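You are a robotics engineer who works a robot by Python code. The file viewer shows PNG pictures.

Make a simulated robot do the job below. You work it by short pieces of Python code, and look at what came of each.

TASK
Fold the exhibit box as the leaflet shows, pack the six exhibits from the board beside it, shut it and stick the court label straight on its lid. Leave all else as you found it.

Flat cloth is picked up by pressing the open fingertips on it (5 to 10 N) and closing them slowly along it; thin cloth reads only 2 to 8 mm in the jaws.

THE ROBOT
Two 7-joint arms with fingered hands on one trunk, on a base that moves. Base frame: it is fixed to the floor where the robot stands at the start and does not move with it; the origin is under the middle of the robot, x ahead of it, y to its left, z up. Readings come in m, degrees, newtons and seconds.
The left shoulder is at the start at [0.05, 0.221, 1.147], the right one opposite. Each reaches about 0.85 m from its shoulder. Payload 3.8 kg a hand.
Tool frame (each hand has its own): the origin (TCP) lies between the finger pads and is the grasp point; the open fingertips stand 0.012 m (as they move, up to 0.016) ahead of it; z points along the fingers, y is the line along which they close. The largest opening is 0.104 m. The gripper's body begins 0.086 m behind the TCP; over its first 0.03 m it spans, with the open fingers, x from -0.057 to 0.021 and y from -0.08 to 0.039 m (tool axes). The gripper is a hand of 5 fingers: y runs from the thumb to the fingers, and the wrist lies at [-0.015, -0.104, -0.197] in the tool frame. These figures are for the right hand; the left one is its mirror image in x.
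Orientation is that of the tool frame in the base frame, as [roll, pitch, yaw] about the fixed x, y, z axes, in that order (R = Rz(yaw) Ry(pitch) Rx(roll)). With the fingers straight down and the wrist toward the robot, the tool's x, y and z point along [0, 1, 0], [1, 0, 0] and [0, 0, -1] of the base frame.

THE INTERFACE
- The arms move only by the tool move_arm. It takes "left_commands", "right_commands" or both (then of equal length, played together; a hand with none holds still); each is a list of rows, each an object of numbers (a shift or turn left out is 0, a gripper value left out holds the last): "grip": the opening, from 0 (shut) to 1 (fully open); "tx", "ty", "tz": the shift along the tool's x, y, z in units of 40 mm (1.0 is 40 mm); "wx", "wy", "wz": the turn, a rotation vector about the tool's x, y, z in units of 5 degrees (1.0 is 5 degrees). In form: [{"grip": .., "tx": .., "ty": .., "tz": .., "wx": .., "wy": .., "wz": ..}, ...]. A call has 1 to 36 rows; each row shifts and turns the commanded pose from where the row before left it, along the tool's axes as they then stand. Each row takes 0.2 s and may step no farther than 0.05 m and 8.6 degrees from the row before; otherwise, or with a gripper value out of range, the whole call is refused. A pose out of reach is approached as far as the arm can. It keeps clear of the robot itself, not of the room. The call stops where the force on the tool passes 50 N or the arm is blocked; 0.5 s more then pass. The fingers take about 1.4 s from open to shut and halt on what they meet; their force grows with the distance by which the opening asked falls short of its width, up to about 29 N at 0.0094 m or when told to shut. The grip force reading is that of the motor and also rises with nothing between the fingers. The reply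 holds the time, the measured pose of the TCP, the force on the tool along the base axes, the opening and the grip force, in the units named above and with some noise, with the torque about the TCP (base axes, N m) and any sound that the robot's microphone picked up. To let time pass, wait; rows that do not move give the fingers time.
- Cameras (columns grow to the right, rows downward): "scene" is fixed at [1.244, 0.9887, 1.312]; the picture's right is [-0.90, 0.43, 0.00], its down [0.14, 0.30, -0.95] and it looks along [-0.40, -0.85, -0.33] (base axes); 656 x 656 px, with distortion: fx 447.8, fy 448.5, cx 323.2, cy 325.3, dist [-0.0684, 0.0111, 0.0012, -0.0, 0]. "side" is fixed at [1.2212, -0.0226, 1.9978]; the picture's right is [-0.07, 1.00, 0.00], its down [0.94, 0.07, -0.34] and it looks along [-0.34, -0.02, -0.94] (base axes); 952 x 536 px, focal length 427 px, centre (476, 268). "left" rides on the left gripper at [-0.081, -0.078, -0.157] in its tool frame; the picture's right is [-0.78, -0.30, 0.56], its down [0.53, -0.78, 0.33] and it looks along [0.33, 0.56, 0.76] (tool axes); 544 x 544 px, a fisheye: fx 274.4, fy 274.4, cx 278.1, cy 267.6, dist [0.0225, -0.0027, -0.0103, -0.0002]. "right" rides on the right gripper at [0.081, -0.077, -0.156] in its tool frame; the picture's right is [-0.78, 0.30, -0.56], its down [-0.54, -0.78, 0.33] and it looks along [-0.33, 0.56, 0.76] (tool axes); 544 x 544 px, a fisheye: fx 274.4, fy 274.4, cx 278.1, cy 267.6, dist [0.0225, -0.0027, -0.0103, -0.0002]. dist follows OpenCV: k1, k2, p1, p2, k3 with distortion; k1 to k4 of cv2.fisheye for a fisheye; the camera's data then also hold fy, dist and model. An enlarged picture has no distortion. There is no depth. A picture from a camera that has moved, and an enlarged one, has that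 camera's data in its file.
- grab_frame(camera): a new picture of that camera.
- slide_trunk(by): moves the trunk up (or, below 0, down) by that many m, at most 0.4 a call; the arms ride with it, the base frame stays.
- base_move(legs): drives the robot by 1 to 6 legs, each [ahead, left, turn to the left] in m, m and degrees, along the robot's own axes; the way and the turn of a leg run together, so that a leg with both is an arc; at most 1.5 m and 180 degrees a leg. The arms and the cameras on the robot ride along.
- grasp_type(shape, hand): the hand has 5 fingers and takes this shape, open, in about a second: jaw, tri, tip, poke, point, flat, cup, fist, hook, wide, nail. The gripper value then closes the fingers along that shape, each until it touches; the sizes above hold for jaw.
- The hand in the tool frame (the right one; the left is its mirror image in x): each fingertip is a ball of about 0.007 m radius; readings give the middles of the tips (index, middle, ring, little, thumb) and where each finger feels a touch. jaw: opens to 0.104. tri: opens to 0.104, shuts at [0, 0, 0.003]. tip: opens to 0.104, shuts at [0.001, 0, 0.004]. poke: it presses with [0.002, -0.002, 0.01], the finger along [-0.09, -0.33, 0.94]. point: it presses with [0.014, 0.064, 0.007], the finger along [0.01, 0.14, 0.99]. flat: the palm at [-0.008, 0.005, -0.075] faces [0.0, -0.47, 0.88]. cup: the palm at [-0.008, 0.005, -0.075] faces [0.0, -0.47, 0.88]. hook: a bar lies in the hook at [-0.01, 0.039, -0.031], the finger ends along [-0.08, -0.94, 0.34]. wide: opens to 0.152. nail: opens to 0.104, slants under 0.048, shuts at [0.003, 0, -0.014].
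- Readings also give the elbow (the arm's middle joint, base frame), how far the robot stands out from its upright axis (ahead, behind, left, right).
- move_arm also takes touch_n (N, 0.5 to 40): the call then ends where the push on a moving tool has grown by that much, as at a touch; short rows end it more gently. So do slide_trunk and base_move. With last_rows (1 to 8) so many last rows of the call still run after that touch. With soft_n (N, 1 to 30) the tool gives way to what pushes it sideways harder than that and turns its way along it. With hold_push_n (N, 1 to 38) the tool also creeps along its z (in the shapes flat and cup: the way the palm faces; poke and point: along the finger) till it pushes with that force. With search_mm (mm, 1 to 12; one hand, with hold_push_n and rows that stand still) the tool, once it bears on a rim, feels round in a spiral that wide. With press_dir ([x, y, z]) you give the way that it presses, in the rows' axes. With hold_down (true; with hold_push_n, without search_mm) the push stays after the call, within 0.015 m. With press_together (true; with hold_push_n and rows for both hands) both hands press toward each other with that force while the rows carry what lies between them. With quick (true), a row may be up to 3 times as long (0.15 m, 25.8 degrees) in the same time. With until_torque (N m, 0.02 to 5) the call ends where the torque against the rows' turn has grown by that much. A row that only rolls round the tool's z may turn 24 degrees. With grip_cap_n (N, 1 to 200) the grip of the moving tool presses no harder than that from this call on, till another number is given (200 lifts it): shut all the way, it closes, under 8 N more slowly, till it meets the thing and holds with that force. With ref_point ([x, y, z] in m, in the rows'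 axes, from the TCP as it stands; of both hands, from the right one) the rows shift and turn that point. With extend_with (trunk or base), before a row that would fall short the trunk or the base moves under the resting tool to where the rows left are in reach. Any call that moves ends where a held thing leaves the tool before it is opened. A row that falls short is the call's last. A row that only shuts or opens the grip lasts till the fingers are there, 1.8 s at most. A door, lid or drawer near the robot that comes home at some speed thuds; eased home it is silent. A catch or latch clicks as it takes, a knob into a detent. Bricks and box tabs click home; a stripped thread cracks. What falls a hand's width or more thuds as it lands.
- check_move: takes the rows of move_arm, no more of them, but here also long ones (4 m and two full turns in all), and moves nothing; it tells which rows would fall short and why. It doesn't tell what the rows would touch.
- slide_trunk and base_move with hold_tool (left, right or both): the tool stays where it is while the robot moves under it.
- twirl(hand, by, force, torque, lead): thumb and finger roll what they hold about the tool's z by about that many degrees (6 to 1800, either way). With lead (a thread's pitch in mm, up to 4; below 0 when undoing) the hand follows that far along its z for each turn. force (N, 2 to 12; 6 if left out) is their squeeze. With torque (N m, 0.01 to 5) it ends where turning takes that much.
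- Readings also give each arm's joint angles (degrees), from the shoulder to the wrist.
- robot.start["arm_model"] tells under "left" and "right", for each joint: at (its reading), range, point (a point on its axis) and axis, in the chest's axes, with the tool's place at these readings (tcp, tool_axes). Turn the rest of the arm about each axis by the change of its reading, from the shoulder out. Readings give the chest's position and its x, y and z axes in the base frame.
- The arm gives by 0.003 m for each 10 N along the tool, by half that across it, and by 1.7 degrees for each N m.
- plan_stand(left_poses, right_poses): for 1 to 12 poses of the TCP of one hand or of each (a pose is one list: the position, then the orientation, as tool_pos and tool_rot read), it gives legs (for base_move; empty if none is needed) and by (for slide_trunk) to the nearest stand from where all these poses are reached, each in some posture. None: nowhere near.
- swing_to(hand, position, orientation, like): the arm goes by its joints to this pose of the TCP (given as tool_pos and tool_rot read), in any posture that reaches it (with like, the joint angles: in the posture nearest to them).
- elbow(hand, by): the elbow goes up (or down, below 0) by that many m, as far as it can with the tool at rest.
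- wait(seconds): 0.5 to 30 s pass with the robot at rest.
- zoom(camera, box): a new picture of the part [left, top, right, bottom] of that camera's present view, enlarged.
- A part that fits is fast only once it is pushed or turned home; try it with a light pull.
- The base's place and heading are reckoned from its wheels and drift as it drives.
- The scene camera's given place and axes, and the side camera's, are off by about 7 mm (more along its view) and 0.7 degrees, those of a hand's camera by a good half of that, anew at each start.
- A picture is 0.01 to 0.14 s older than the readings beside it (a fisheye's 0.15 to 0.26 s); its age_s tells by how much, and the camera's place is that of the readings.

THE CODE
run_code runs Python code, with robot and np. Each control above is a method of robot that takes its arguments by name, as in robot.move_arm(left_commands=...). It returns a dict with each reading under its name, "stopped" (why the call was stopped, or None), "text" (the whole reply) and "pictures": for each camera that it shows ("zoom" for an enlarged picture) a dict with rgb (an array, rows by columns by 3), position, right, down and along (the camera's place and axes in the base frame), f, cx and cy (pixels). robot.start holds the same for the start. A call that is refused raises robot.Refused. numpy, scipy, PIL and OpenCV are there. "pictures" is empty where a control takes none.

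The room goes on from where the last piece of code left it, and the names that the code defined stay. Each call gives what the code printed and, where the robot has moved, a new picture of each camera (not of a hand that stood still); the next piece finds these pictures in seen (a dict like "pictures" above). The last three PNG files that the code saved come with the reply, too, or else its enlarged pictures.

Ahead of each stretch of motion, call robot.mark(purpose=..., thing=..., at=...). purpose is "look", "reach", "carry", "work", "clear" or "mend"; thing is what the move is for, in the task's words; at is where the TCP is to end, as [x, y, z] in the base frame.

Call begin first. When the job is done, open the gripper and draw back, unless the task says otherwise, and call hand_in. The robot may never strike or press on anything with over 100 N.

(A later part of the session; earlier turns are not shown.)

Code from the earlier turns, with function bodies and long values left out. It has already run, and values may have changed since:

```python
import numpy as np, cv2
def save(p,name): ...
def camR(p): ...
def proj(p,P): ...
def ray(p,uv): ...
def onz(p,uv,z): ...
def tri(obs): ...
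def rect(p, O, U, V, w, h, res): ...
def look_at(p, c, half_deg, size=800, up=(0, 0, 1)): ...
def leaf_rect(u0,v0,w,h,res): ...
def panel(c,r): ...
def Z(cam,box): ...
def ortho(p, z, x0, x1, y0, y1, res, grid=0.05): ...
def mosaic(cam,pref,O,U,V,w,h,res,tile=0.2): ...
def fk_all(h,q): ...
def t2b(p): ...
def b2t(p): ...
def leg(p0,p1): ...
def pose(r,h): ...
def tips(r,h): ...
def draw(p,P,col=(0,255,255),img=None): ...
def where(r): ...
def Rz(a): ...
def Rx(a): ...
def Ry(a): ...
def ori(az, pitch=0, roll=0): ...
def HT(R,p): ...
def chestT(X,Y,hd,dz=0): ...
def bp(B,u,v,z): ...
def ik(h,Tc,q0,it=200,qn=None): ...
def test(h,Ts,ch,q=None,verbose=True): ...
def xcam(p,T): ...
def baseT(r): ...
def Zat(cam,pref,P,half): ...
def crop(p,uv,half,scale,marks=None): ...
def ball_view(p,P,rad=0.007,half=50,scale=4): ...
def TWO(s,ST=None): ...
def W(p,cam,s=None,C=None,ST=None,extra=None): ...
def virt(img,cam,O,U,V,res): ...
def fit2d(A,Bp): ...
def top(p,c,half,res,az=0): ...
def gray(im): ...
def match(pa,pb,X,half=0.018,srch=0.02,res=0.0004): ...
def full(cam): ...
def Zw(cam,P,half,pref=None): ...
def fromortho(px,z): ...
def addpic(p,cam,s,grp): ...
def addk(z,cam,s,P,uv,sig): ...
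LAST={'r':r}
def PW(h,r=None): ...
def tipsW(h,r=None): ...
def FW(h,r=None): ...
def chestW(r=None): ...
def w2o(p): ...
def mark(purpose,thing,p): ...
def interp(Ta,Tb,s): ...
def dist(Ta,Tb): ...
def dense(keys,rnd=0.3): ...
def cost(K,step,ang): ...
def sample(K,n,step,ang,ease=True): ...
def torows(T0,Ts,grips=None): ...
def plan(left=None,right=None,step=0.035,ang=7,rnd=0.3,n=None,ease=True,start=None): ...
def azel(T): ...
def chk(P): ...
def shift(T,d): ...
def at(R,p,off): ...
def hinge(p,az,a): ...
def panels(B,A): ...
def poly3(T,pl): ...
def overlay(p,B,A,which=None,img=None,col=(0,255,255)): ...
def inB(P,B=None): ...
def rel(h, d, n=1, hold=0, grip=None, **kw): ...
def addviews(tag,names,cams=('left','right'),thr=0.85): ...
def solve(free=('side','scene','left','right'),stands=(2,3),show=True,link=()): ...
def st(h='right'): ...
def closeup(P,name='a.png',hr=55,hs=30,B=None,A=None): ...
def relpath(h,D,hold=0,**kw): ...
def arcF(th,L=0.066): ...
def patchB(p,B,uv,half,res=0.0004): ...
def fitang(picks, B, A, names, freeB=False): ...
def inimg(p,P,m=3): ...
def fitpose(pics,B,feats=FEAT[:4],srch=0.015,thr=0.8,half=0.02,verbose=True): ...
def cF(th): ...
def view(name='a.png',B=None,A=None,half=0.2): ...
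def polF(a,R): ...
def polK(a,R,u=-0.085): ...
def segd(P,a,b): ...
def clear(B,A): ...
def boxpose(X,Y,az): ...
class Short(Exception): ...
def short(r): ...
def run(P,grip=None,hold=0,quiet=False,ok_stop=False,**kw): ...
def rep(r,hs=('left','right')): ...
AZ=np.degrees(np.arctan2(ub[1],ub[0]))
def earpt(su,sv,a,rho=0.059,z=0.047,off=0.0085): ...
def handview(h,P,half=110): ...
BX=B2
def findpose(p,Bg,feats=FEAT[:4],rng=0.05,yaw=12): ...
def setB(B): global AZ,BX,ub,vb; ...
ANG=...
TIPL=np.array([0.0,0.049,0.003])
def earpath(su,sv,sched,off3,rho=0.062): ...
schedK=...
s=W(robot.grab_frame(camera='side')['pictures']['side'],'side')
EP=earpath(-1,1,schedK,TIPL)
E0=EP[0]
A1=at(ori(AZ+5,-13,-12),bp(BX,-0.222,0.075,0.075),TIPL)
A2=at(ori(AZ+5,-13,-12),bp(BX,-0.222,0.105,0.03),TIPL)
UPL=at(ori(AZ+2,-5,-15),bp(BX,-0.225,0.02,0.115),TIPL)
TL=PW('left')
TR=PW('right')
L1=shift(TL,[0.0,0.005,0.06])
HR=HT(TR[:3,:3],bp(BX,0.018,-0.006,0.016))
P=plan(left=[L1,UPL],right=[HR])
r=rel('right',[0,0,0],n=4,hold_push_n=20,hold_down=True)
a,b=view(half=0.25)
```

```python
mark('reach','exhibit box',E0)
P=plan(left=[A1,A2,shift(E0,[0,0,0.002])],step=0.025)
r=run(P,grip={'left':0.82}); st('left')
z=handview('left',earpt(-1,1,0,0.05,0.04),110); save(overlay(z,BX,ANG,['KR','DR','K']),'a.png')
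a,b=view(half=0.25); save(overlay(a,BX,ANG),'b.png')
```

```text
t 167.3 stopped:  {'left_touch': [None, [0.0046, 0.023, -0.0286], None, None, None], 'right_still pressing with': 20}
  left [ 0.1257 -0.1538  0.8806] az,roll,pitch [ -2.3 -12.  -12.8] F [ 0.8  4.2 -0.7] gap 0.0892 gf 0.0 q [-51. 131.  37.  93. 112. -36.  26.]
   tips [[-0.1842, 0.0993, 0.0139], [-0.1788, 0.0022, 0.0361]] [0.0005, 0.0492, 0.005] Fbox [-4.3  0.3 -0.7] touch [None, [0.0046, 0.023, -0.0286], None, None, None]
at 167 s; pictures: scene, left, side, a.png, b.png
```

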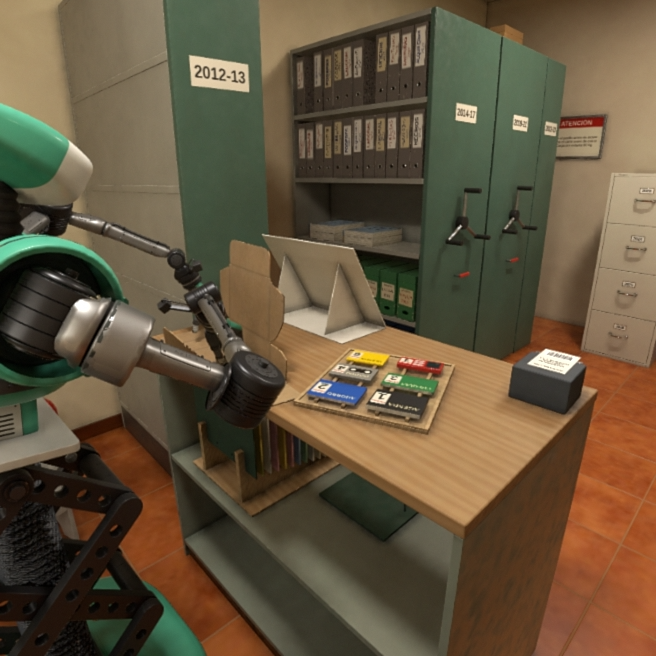

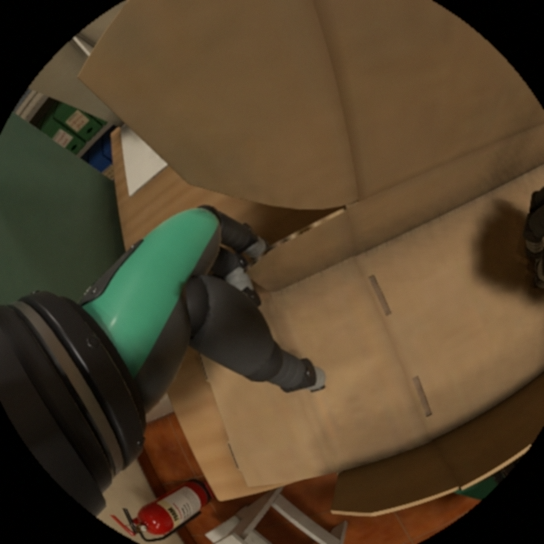

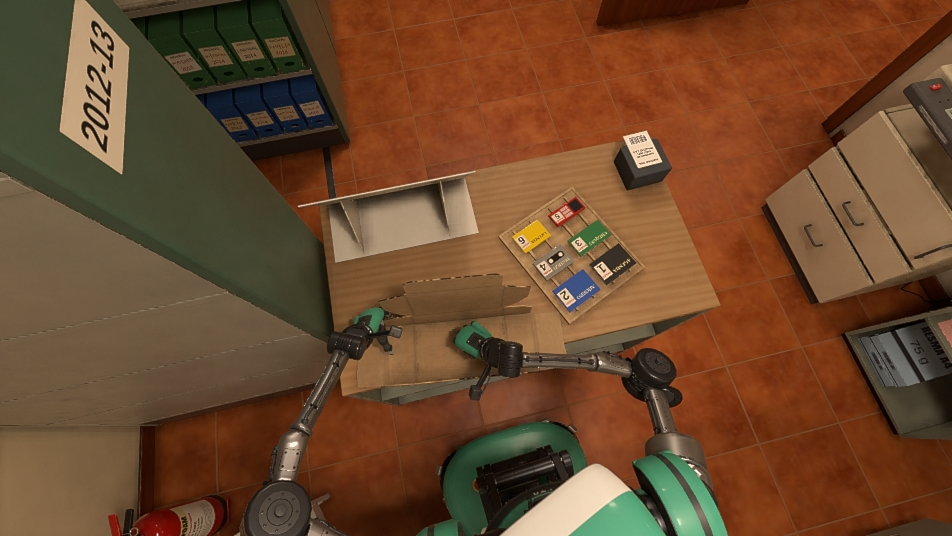

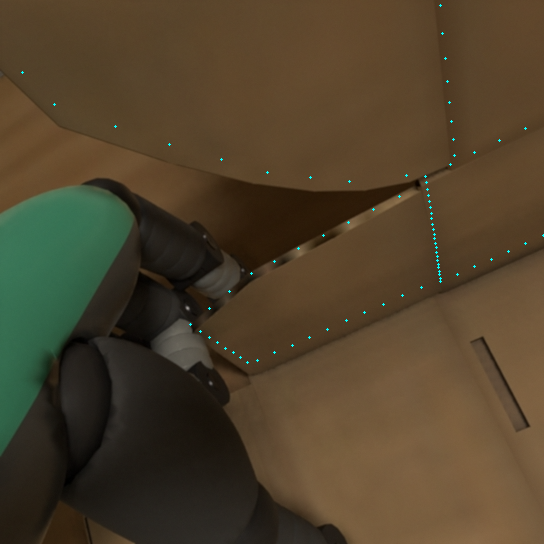

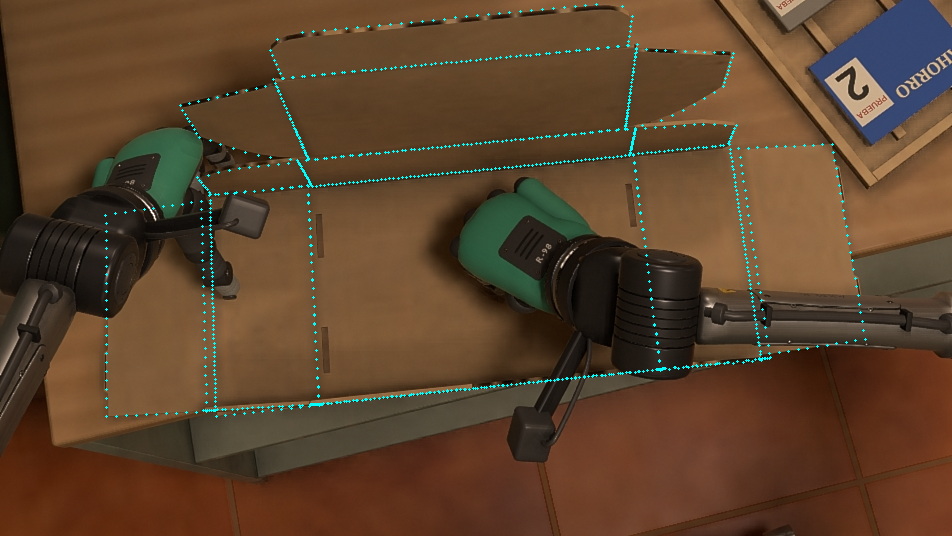

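```python
EP=earpath(-1,1,schedK,TIPL,rho=0.065)
mark('work','exhibit box',EP[-1])
P=plan(left=EP[1:5],step=0.012,ang=5,rnd=0.25)
r=run(P,touch_n=6,ok_stop=True); st('left')
z=handview('left',earpt(-1,1,85,0.04,0.04),130); A_=dict(ANG,KR=85); save(overlay(z,BX,A_,['KR','DR','K']),'a.png')
a,b=view(half=0.25); save(overlay(a,BX,A_),'b.png')
```

```text
t 172.0 stopped:  {'left_touch': [[-0.0101, 0.0518, -0.0382], None, None, None, None], 'right_still pressing with': 20}
  left [ 0.0595 -0.1569  0.8767] az,roll,pitch [-57.7  -2.9  -8.2] F [ 0.3 -0.2 -0.1] gap 0.0874 gf 0.1 q [-53. 121.  43.  99. 124. -45. -41.]
   tips [[-0.1322, 0.0185, 0.0137], [-0.2094, -0.0458, 0.0282]] [-0.0001, 0.051, 0.0046] Fbox [ 0.1  0.3 -0.1] touch [[-0.0101, 0.0518, -0.0382], None, None, None, None]
at 172 s; pictures: scene, left, side, a.png, b.png
```

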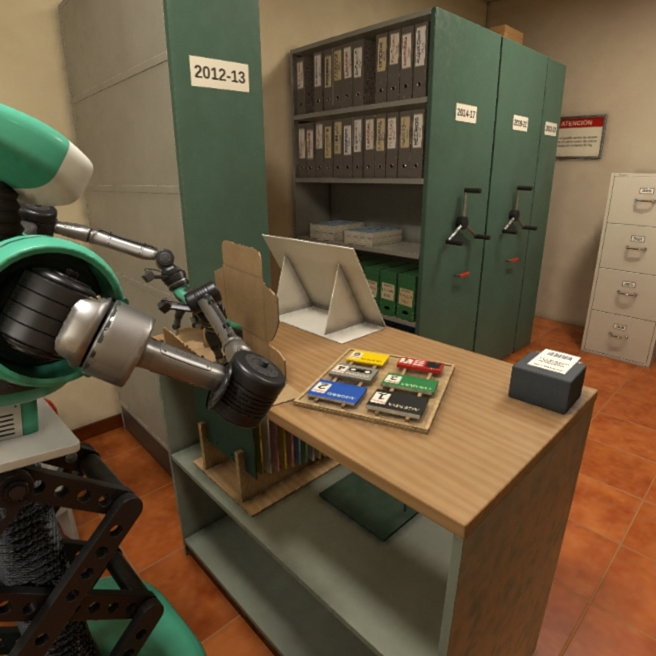

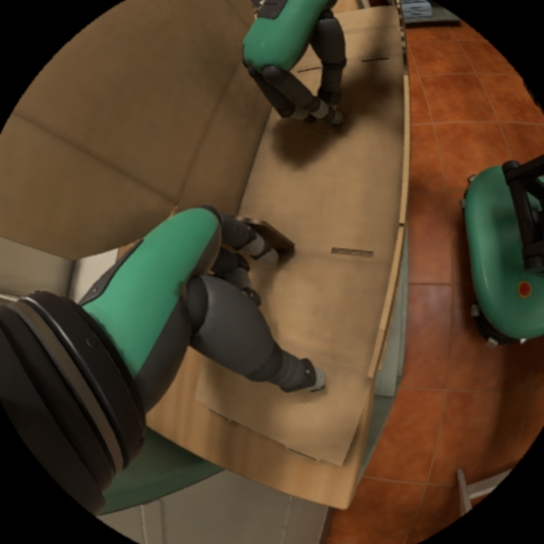

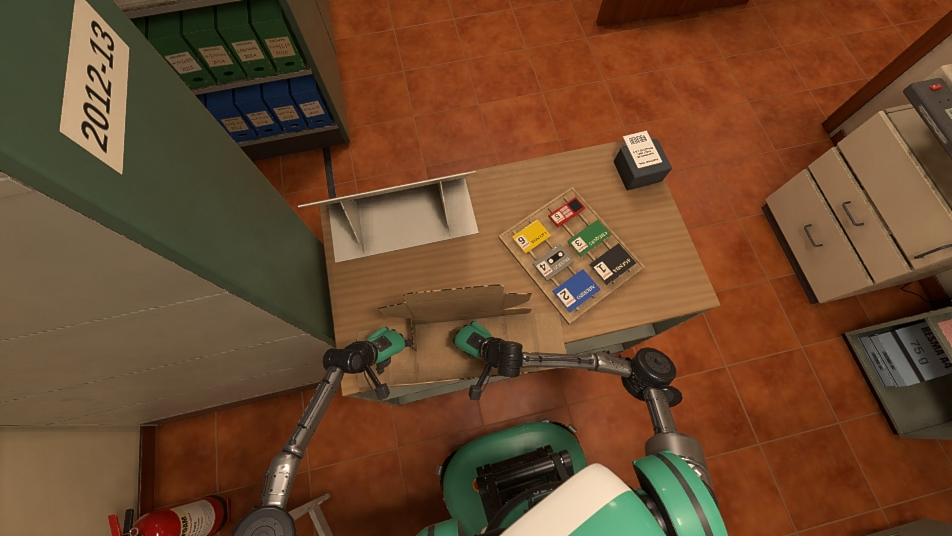

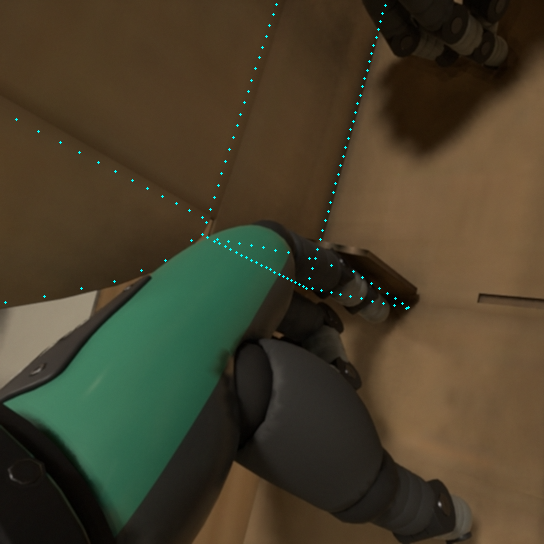

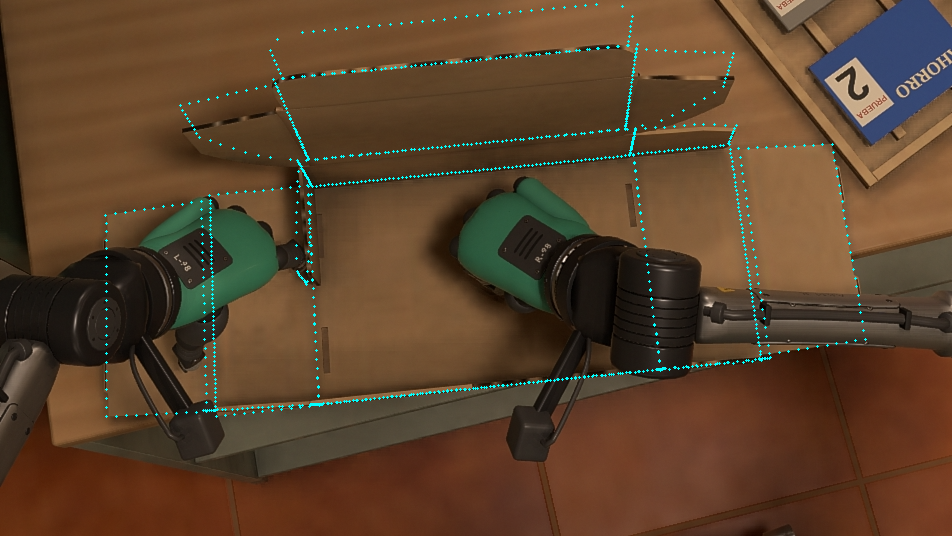

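```python
sch=[(105,0.019,57,-5,0),(122,0.02,60,-4,0)]
EP2=earpath(-1,1,sch,TIPL,rho=0.063)
P=plan(left=EP2,step=0.012,ang=5,rnd=0.25)
r=run(P,touch_n=6,ok_stop=True); st('left')
z=handview('left',earpt(-1,1,120,0.04,0.04),100); A_=dict(ANG,KR=130); save(overlay(z,BX,A_,['KR','DR','K']),'a.png')
a=W(Zw('side',bp(BX,-0.1,0.05,0.04),45),'side'); save(overlay(a,BX,A_),'b.png'); save(a['rgb'],'c.png')
```

```text
t 174.0 stopped:  {'left_touch': [[-0.0008, 0.0565, -0.0133], None, None, None, None], 'right_still pressing with': 20}
  left [ 0.0648 -0.1934  0.8784] az,roll,pitch [-67.7  -0.5  -4. ] F [-0.9  0.   0. ] gap 0.0873 gf 0.1 q [-57. 124.  47.  99. 129. -43. -52.]
   tips [[-0.0935, 0.0219, 0.0204], [-0.1791, -0.0287, 0.0261]] [0.0006, 0.0491, 0.0034] Fbox [ 0.1 -0.9  0. ] touch [[-0.0008, 0.0565, -0.0133], None, None, None, None]
at 174 s; pictures: scene, left, side, a.png, b.png, c.png
```

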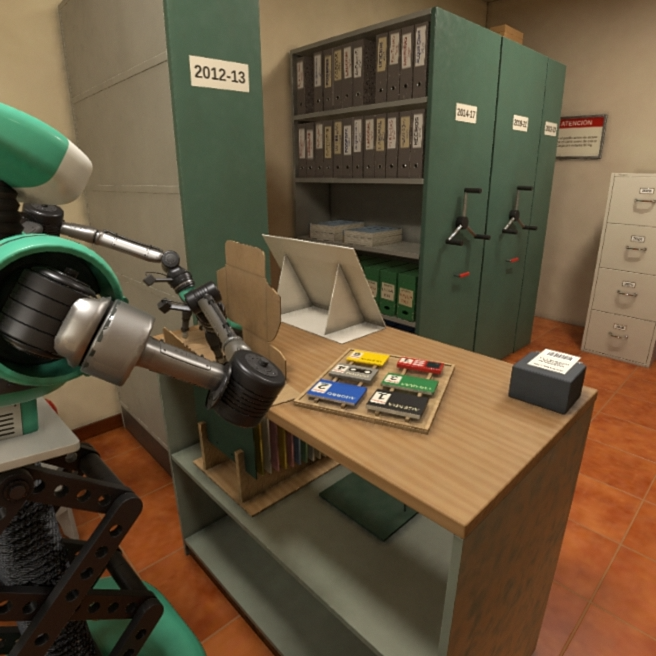

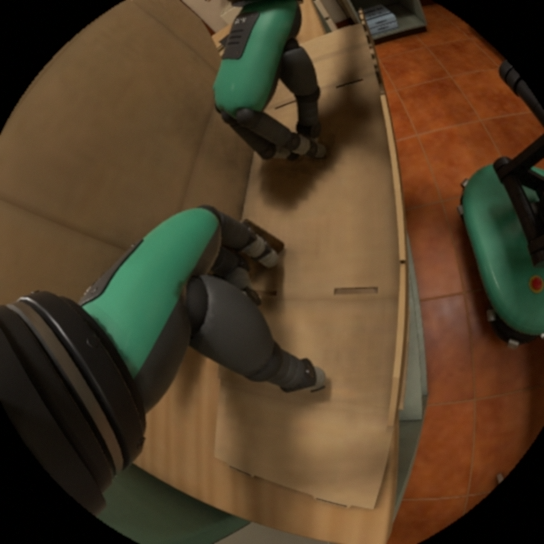

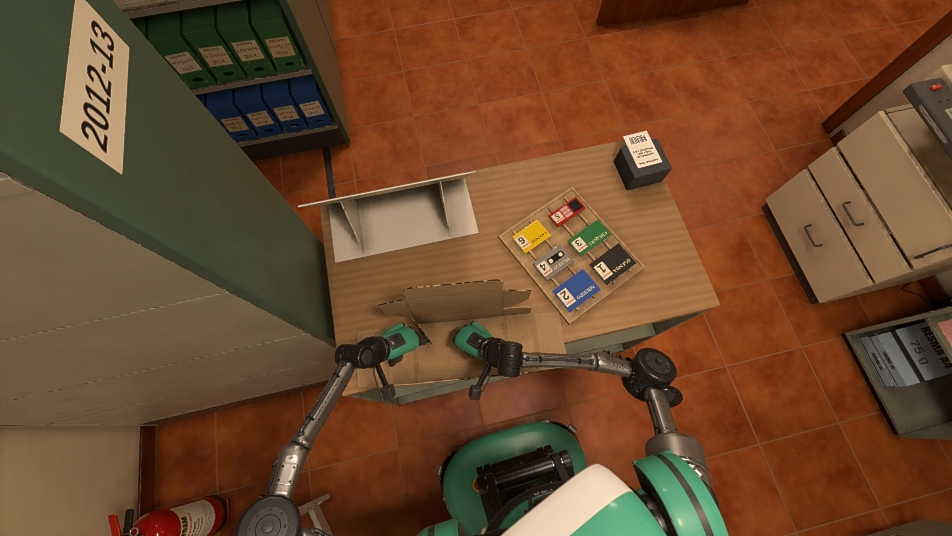

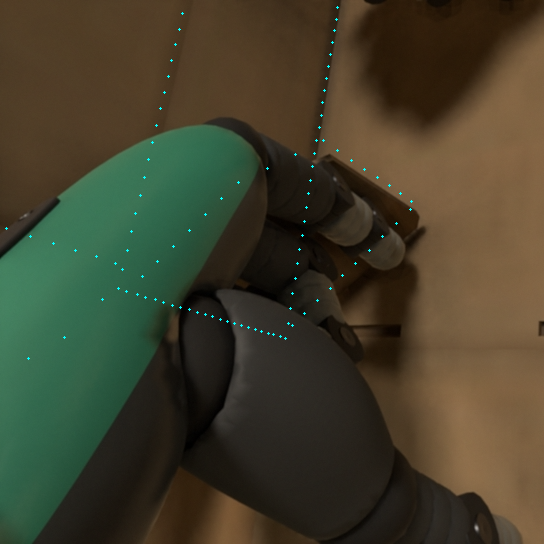

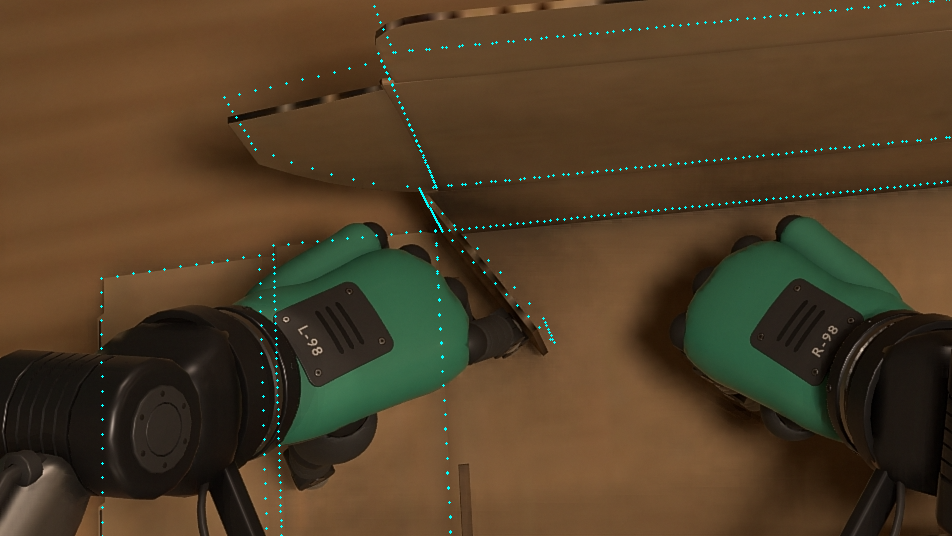

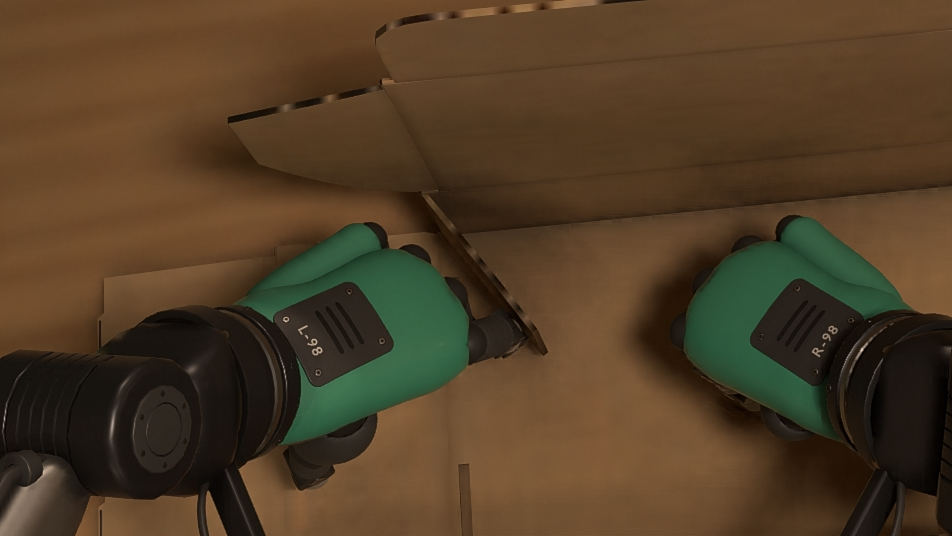

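```python
E3=earpath(-1,1,[(128.5,0.02,61,-4,0)],TIPL,rho=0.063)
run(plan(left=E3,step=0.012),hold=2,quiet=True)
mark('clear','exhibit box',earpt(-1,1,62,0.06,0.04))
E4=earpath(-1,1,[(105,0.022,57,-3,0),(85,0.026,54,-2,0),(62,0.04,50,0,0)],TIPL,rho=0.06)
run(plan(left=E4,step=0.018)); st('left')
a=W(Zw('side',bp(BX,-0.1,0.05,0.04),45),'side'); A_=dict(ANG,KR=90); save(overlay(a,BX,A_),'b.png'); save(a['rgb'],'c.png')
```

```text
t 176.3 stopped:  {'right_still pressing with': 20}
  left [ 0.0768 -0.1345  0.8963] az,roll,pitch [-57.5  -0.4   0.1] F [-0.5  0.8  0.3] gap 0.0855 gf 0.0 q [-54. 114.  46.  98. 130. -43. -51.]
   tips [[-0.1583, 0.0334, 0.0409], [-0.2336, -0.0317, 0.0404]] [0.0006, 0.0491, 0.0043] Fbox [-0.8 -0.6  0.3] touch None
at 176 s; pictures: scene, left, side, b.png, c.png
```

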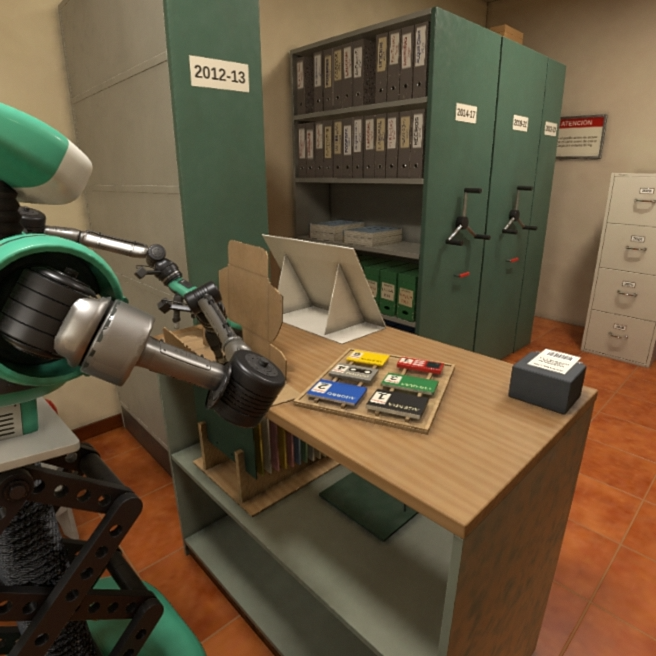

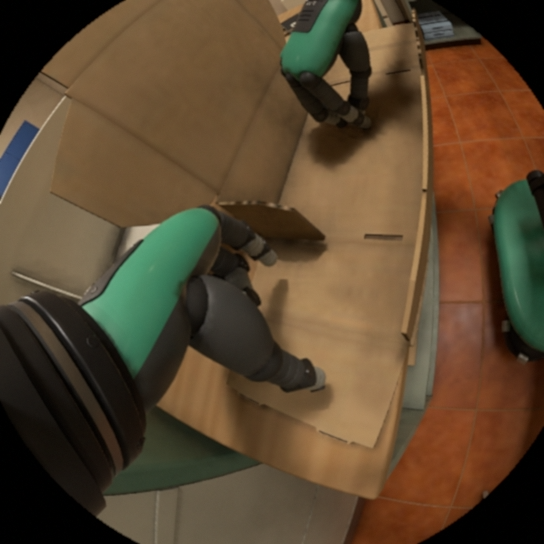

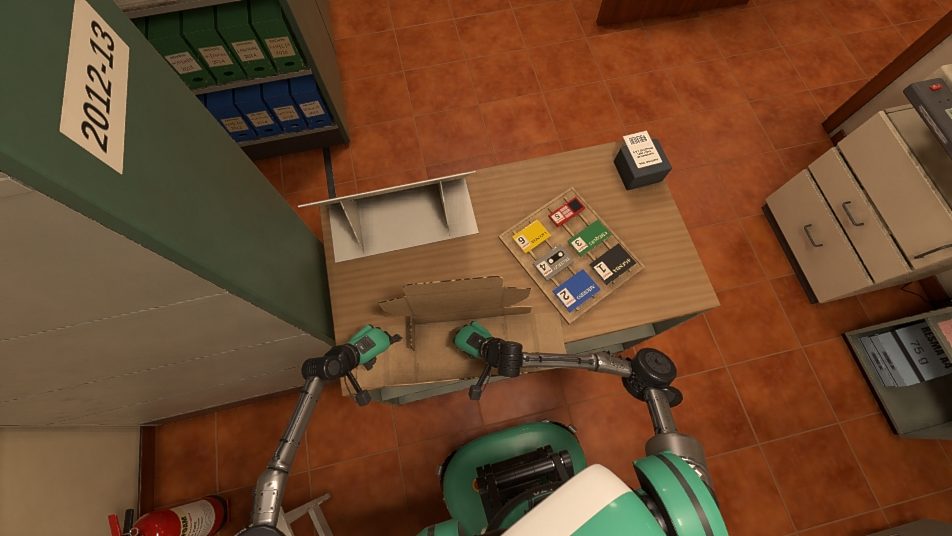

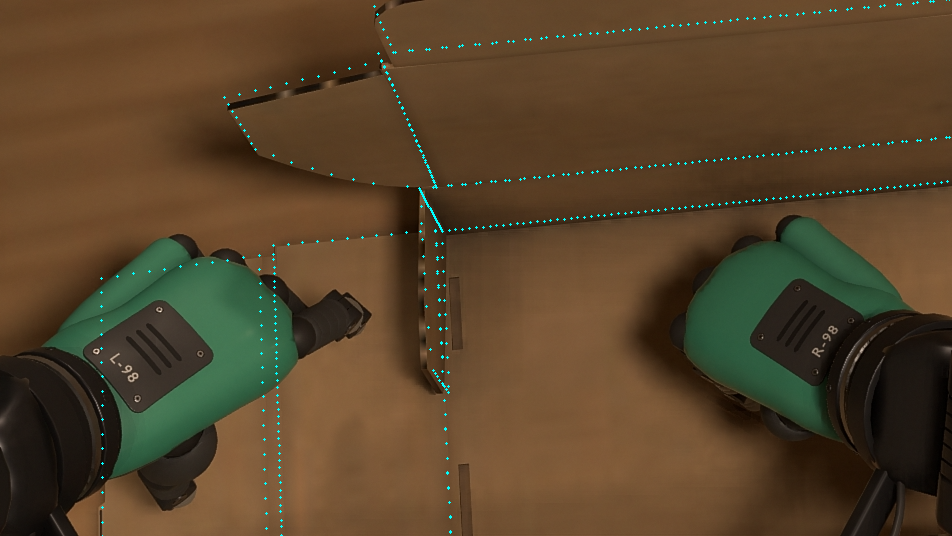

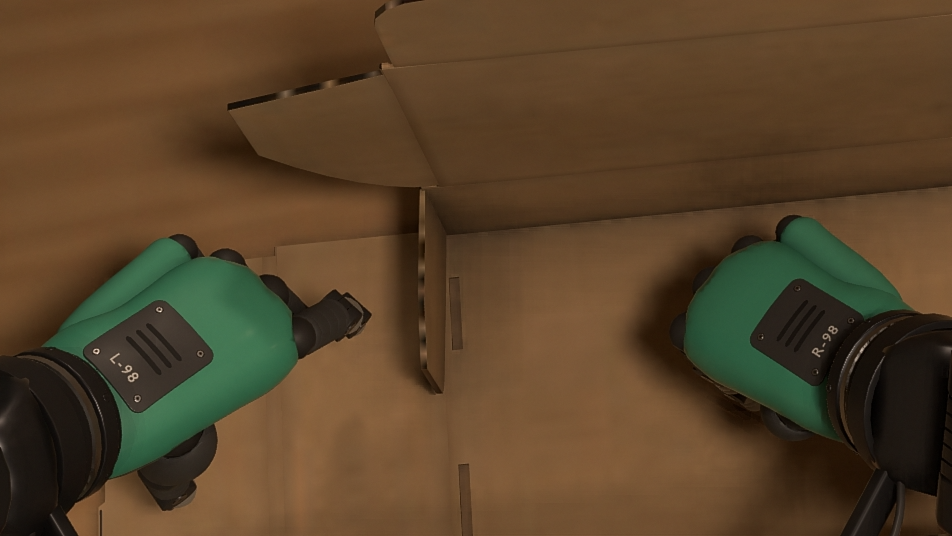

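```python
ANG['KR']=87
schedF=[(-12,0.016,20,10,0),(10,0.015,28,9,0),(35,0.017,40,5,0),(60,0.019,50,1,0),(85,0.02,58,0,0),(105,0.02,64,0,0),(122,0.02,68,0,0)]
EF=earpath(-1,-1,schedF,TIPL,rho=0.062)
B1=at(ori(AZ-38,3,0),bp(BX,-0.228,-0.04,0.045),TIPL)
B2=at(ori(AZ-24,9,0),bp(BX,-0.226,-0.118,0.03),TIPL)
P=plan(left=[B1,B2]+EF,step=0.03); chk(P)
_=test('left',[B1,B2]+EF,chestW(),np.array(LAST['r']['left_joint angles']))
print(np.round(np.array([inB(np.array([T[:3,3]+T[:3,:3]@[0,-0.049,0.003]]))[0] for T in [B1,B2]+EF]),3))
```

```text
left: every row is in reach
left fingertips at the last pose, as now bent (base frame): [[1.03, -0.18, 0.869], [1.046, -0.23, 0.92], [1.034, -0.241, 0.928], [1.024, -0.248, 0.935], [1.078, -0.268, 0.869]]
l err 0.0000 [  3.  60.  14. 111.  87. -74. -36.] marg 33 el [-0.38  0.05  1.01] wr [-0.06  0.03  1.09]
l err 0.0000 [-17.  29.  39. 131.  73. -82. -35.] marg 13 el [-0.48 -0.05  0.92] wr [-0.19  0.02  1.05]
l err 0.0000 [-19.  26.  31. 137.  62. -75. -27.] marg 7 el [-0.49 -0.07  0.91] wr [-0.19 -0.04  1.04]
l err 0.0000 [-13.  36.  27. 129.  69. -75. -31.] marg 15 el [-0.45 -0.03  0.92] wr [-0.14 -0.02  1.04]
l err 0.0000 [ -2.  52.  14. 118.  81. -73. -36.] marg 26 el [-0.4   0.03  0.97] wr [-0.08 -0.01  1.05]
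l err 0.0000 [ 19.  67. -12. 110.  92. -68. -40.] marg 34 el [-0.35  0.06  1.03] wr [-0.03 -0.03  1.07]
l err 0.0000 [ 33.  63. -24. 106.  93. -72. -45.] marg 38 el [-0.31  0.05  1.03] wr [-0.   -0.05  1.07]
l err 0.0000 [ 38.  60. -29. 104.  93. -75. -48.] marg 40 el [-0.3   0.05  1.02] wr [ 0.01 -0.06  1.07]
l err 0.0000 [ 40.  58. -31. 105.  93. -77. -50.] marg 38 el [-0.29  0.04  1.02] wr [ 0.01 -0.08  1.07]
[[-0.288 -0.117  0.04 ]
 [-0.265 -0.206  0.015]
 [-0.213 -0.193 -0.001]
 [-0.229 -0.164 -0.   ]
 [-0.239 -0.127  0.008]
 [-0.234 -0.095  0.017]
 [-0.218 -0.072  0.02 ]
 [-0.201 -0.062  0.02 ]
 [-0.186 -0.061  0.02 ]]
at 176 s; pictures: scene, side
```

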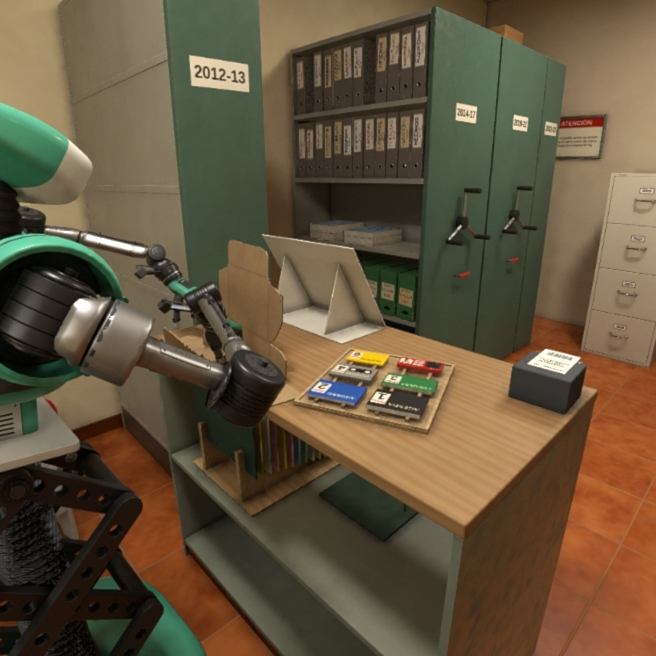

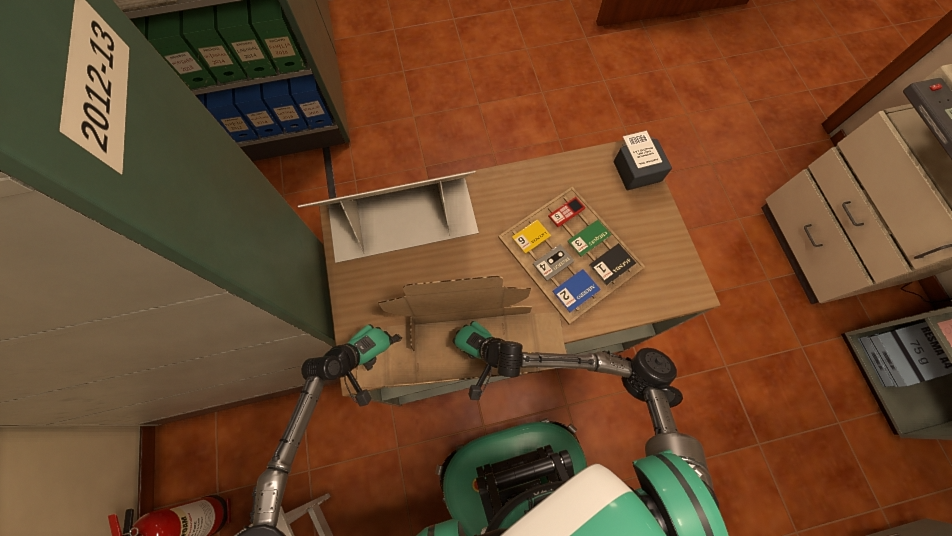

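```python
mark('reach','exhibit box',EF[0])
run(plan(left=[B1,B2,EF[0]],step=0.03)); st('left')
mark('work','exhibit box',EF[-1])
r=run(plan(left=EF[1:],step=0.012,ang=5,rnd=0.25),touch_n=5,ok_stop=True); st('left')
a=W(Zw('side',bp(BX,-0.1,-0.02,0.04),45),'side'); A_=dict(ANG,FR=130,F=90); save(overlay(a,BX,A_),'b.png'); save(a['rgb'],'c.png')
```

```text
t 178.7 stopped:  {'right_still pressing with': 20}
  left [-0.0707 -0.1143  0.8609] az,roll,pitch [-27.8   0.3  10.2] F [0.  0.1 0.8] gap 0.0855 gf 0.0 q [-48.  56.  41. 138.  72. -44. -13.]
   tips [[-0.1797, -0.1012, 0.0142], [-0.2124, -0.1936, -0.0038]] [0.0006, 0.0491, 0.0043] Fbox [-0.1  0.   0.8] touch None
t 185.3 stopped:  {'left_touch': [[-0.012, 0.0523, -0.0373], None, None, None, None], 'right_still pressing with': 20}
  left [ 0.0266 -0.1839  0.8737] az,roll,pitch [-75.1  -0.4  -0.1] F [-0.1  1.3  0. ] gap 0.0838 gf 0.1 q [-51. 117.  40. 105. 136. -43. -66.]
   tips [[-0.0949, -0.0229, 0.019], [-0.1862, -0.062, 0.018]] [0.0005, 0.0488, 0.0034] Fbox [-1.2 -0.3  0. ] touch [[-0.012, 0.0523, -0.0373], None, None, None, None]
at 185 s; pictures: scene, left, side, b.png, c.png
```

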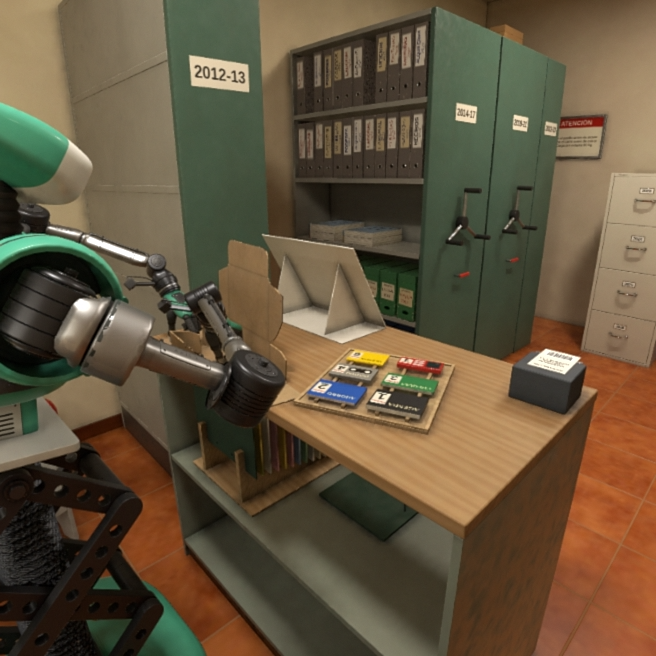

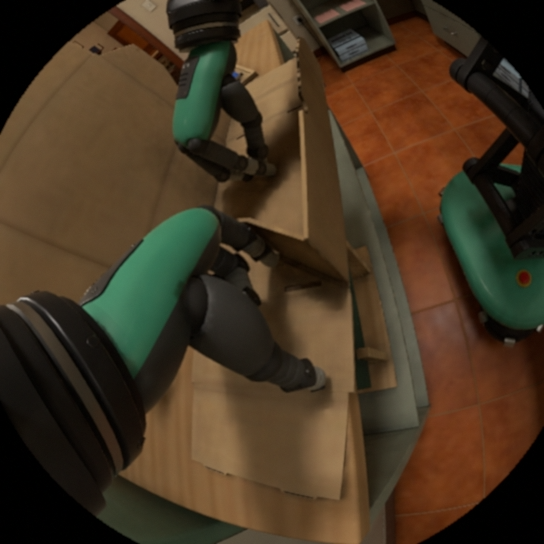

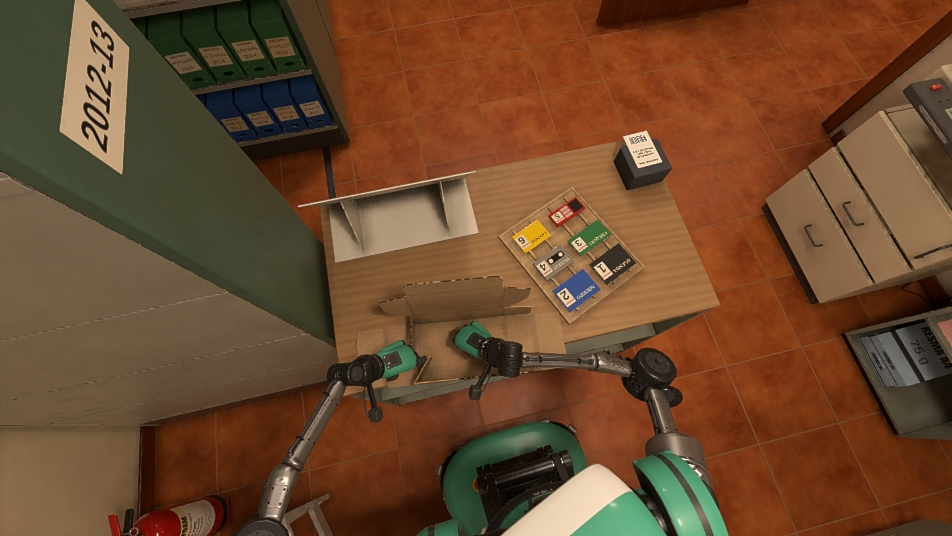

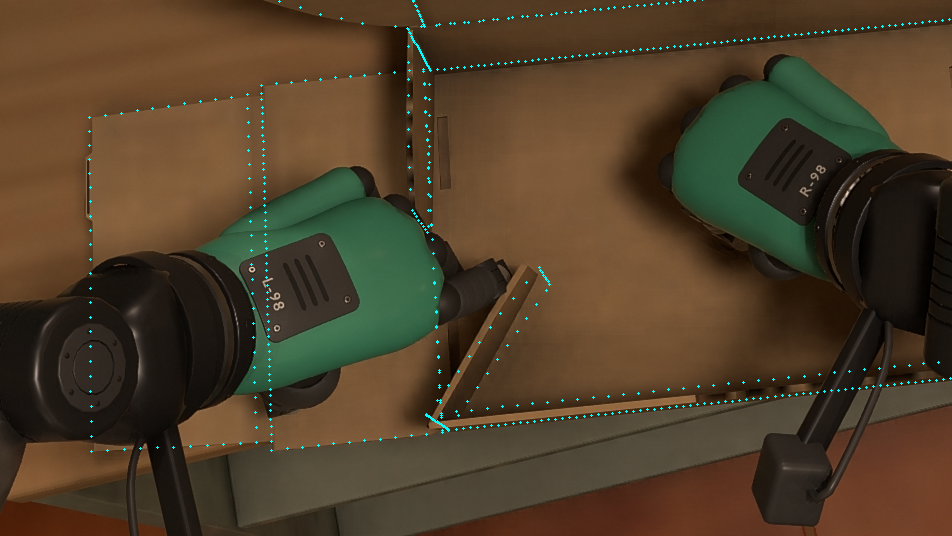

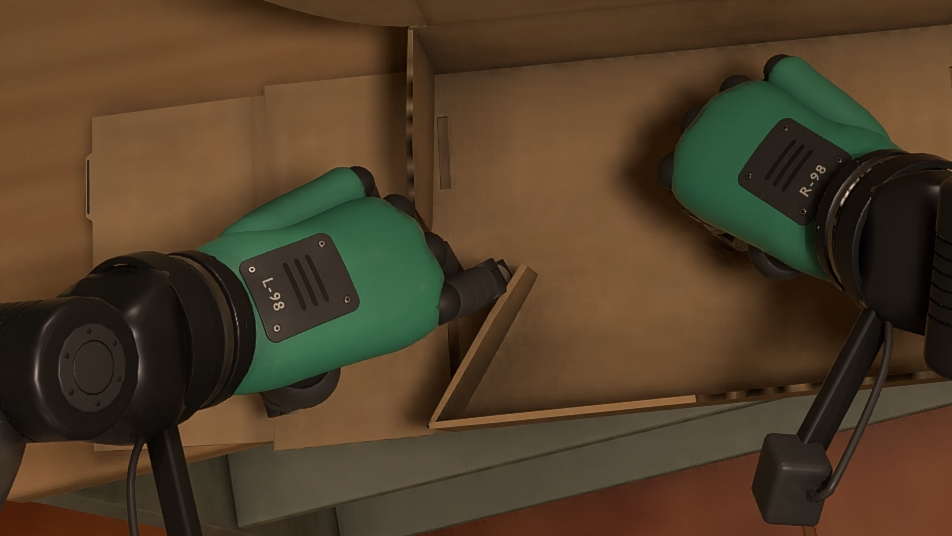

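```python
E3=earpath(-1,-1,[(130,0.02,68,0,0)],TIPL,rho=0.062)
run(plan(left=E3,step=0.012),hold=2,quiet=True)
mark('clear','exhibit box',earpt(-1,-1,72,0.06,0.09))
E4=earpath(-1,-1,[(105,0.024,63,0,0),(85,0.032,58,0,0),(74,0.05,54,0,0),(72,0.1,50,0,0)],TIPL,rho=0.06)
run(plan(left=E4,step=0.02)); st('left')
a=W(Zw('side',bp(BX,-0.1,-0.0,0.04),45),'side'); A_=dict(ANG,FR=90,F=90); save(overlay(a,BX,A_),'b.png'); save(a['rgb'],'c.png')
```

```text
t 188.2 stopped:  {'right_still pressing with': 20}
  left [ 0.0161 -0.1382  0.9529] az,roll,pitch [-58.    0.3   0.4] F [ 0.3 -0.4  1. ] gap 0.0877 gf 0.1 q [-28. 102.  32. 113. 121. -51. -41.]
   tips [[-0.1463, -0.0271, 0.0985], [-0.2223, -0.0911, 0.0967]] [0.0002, 0.0488, 0.0035] Fbox [0.3 0.4 1. ] touch None
at 188 s; pictures: scene, left, side, b.png, c.png
```

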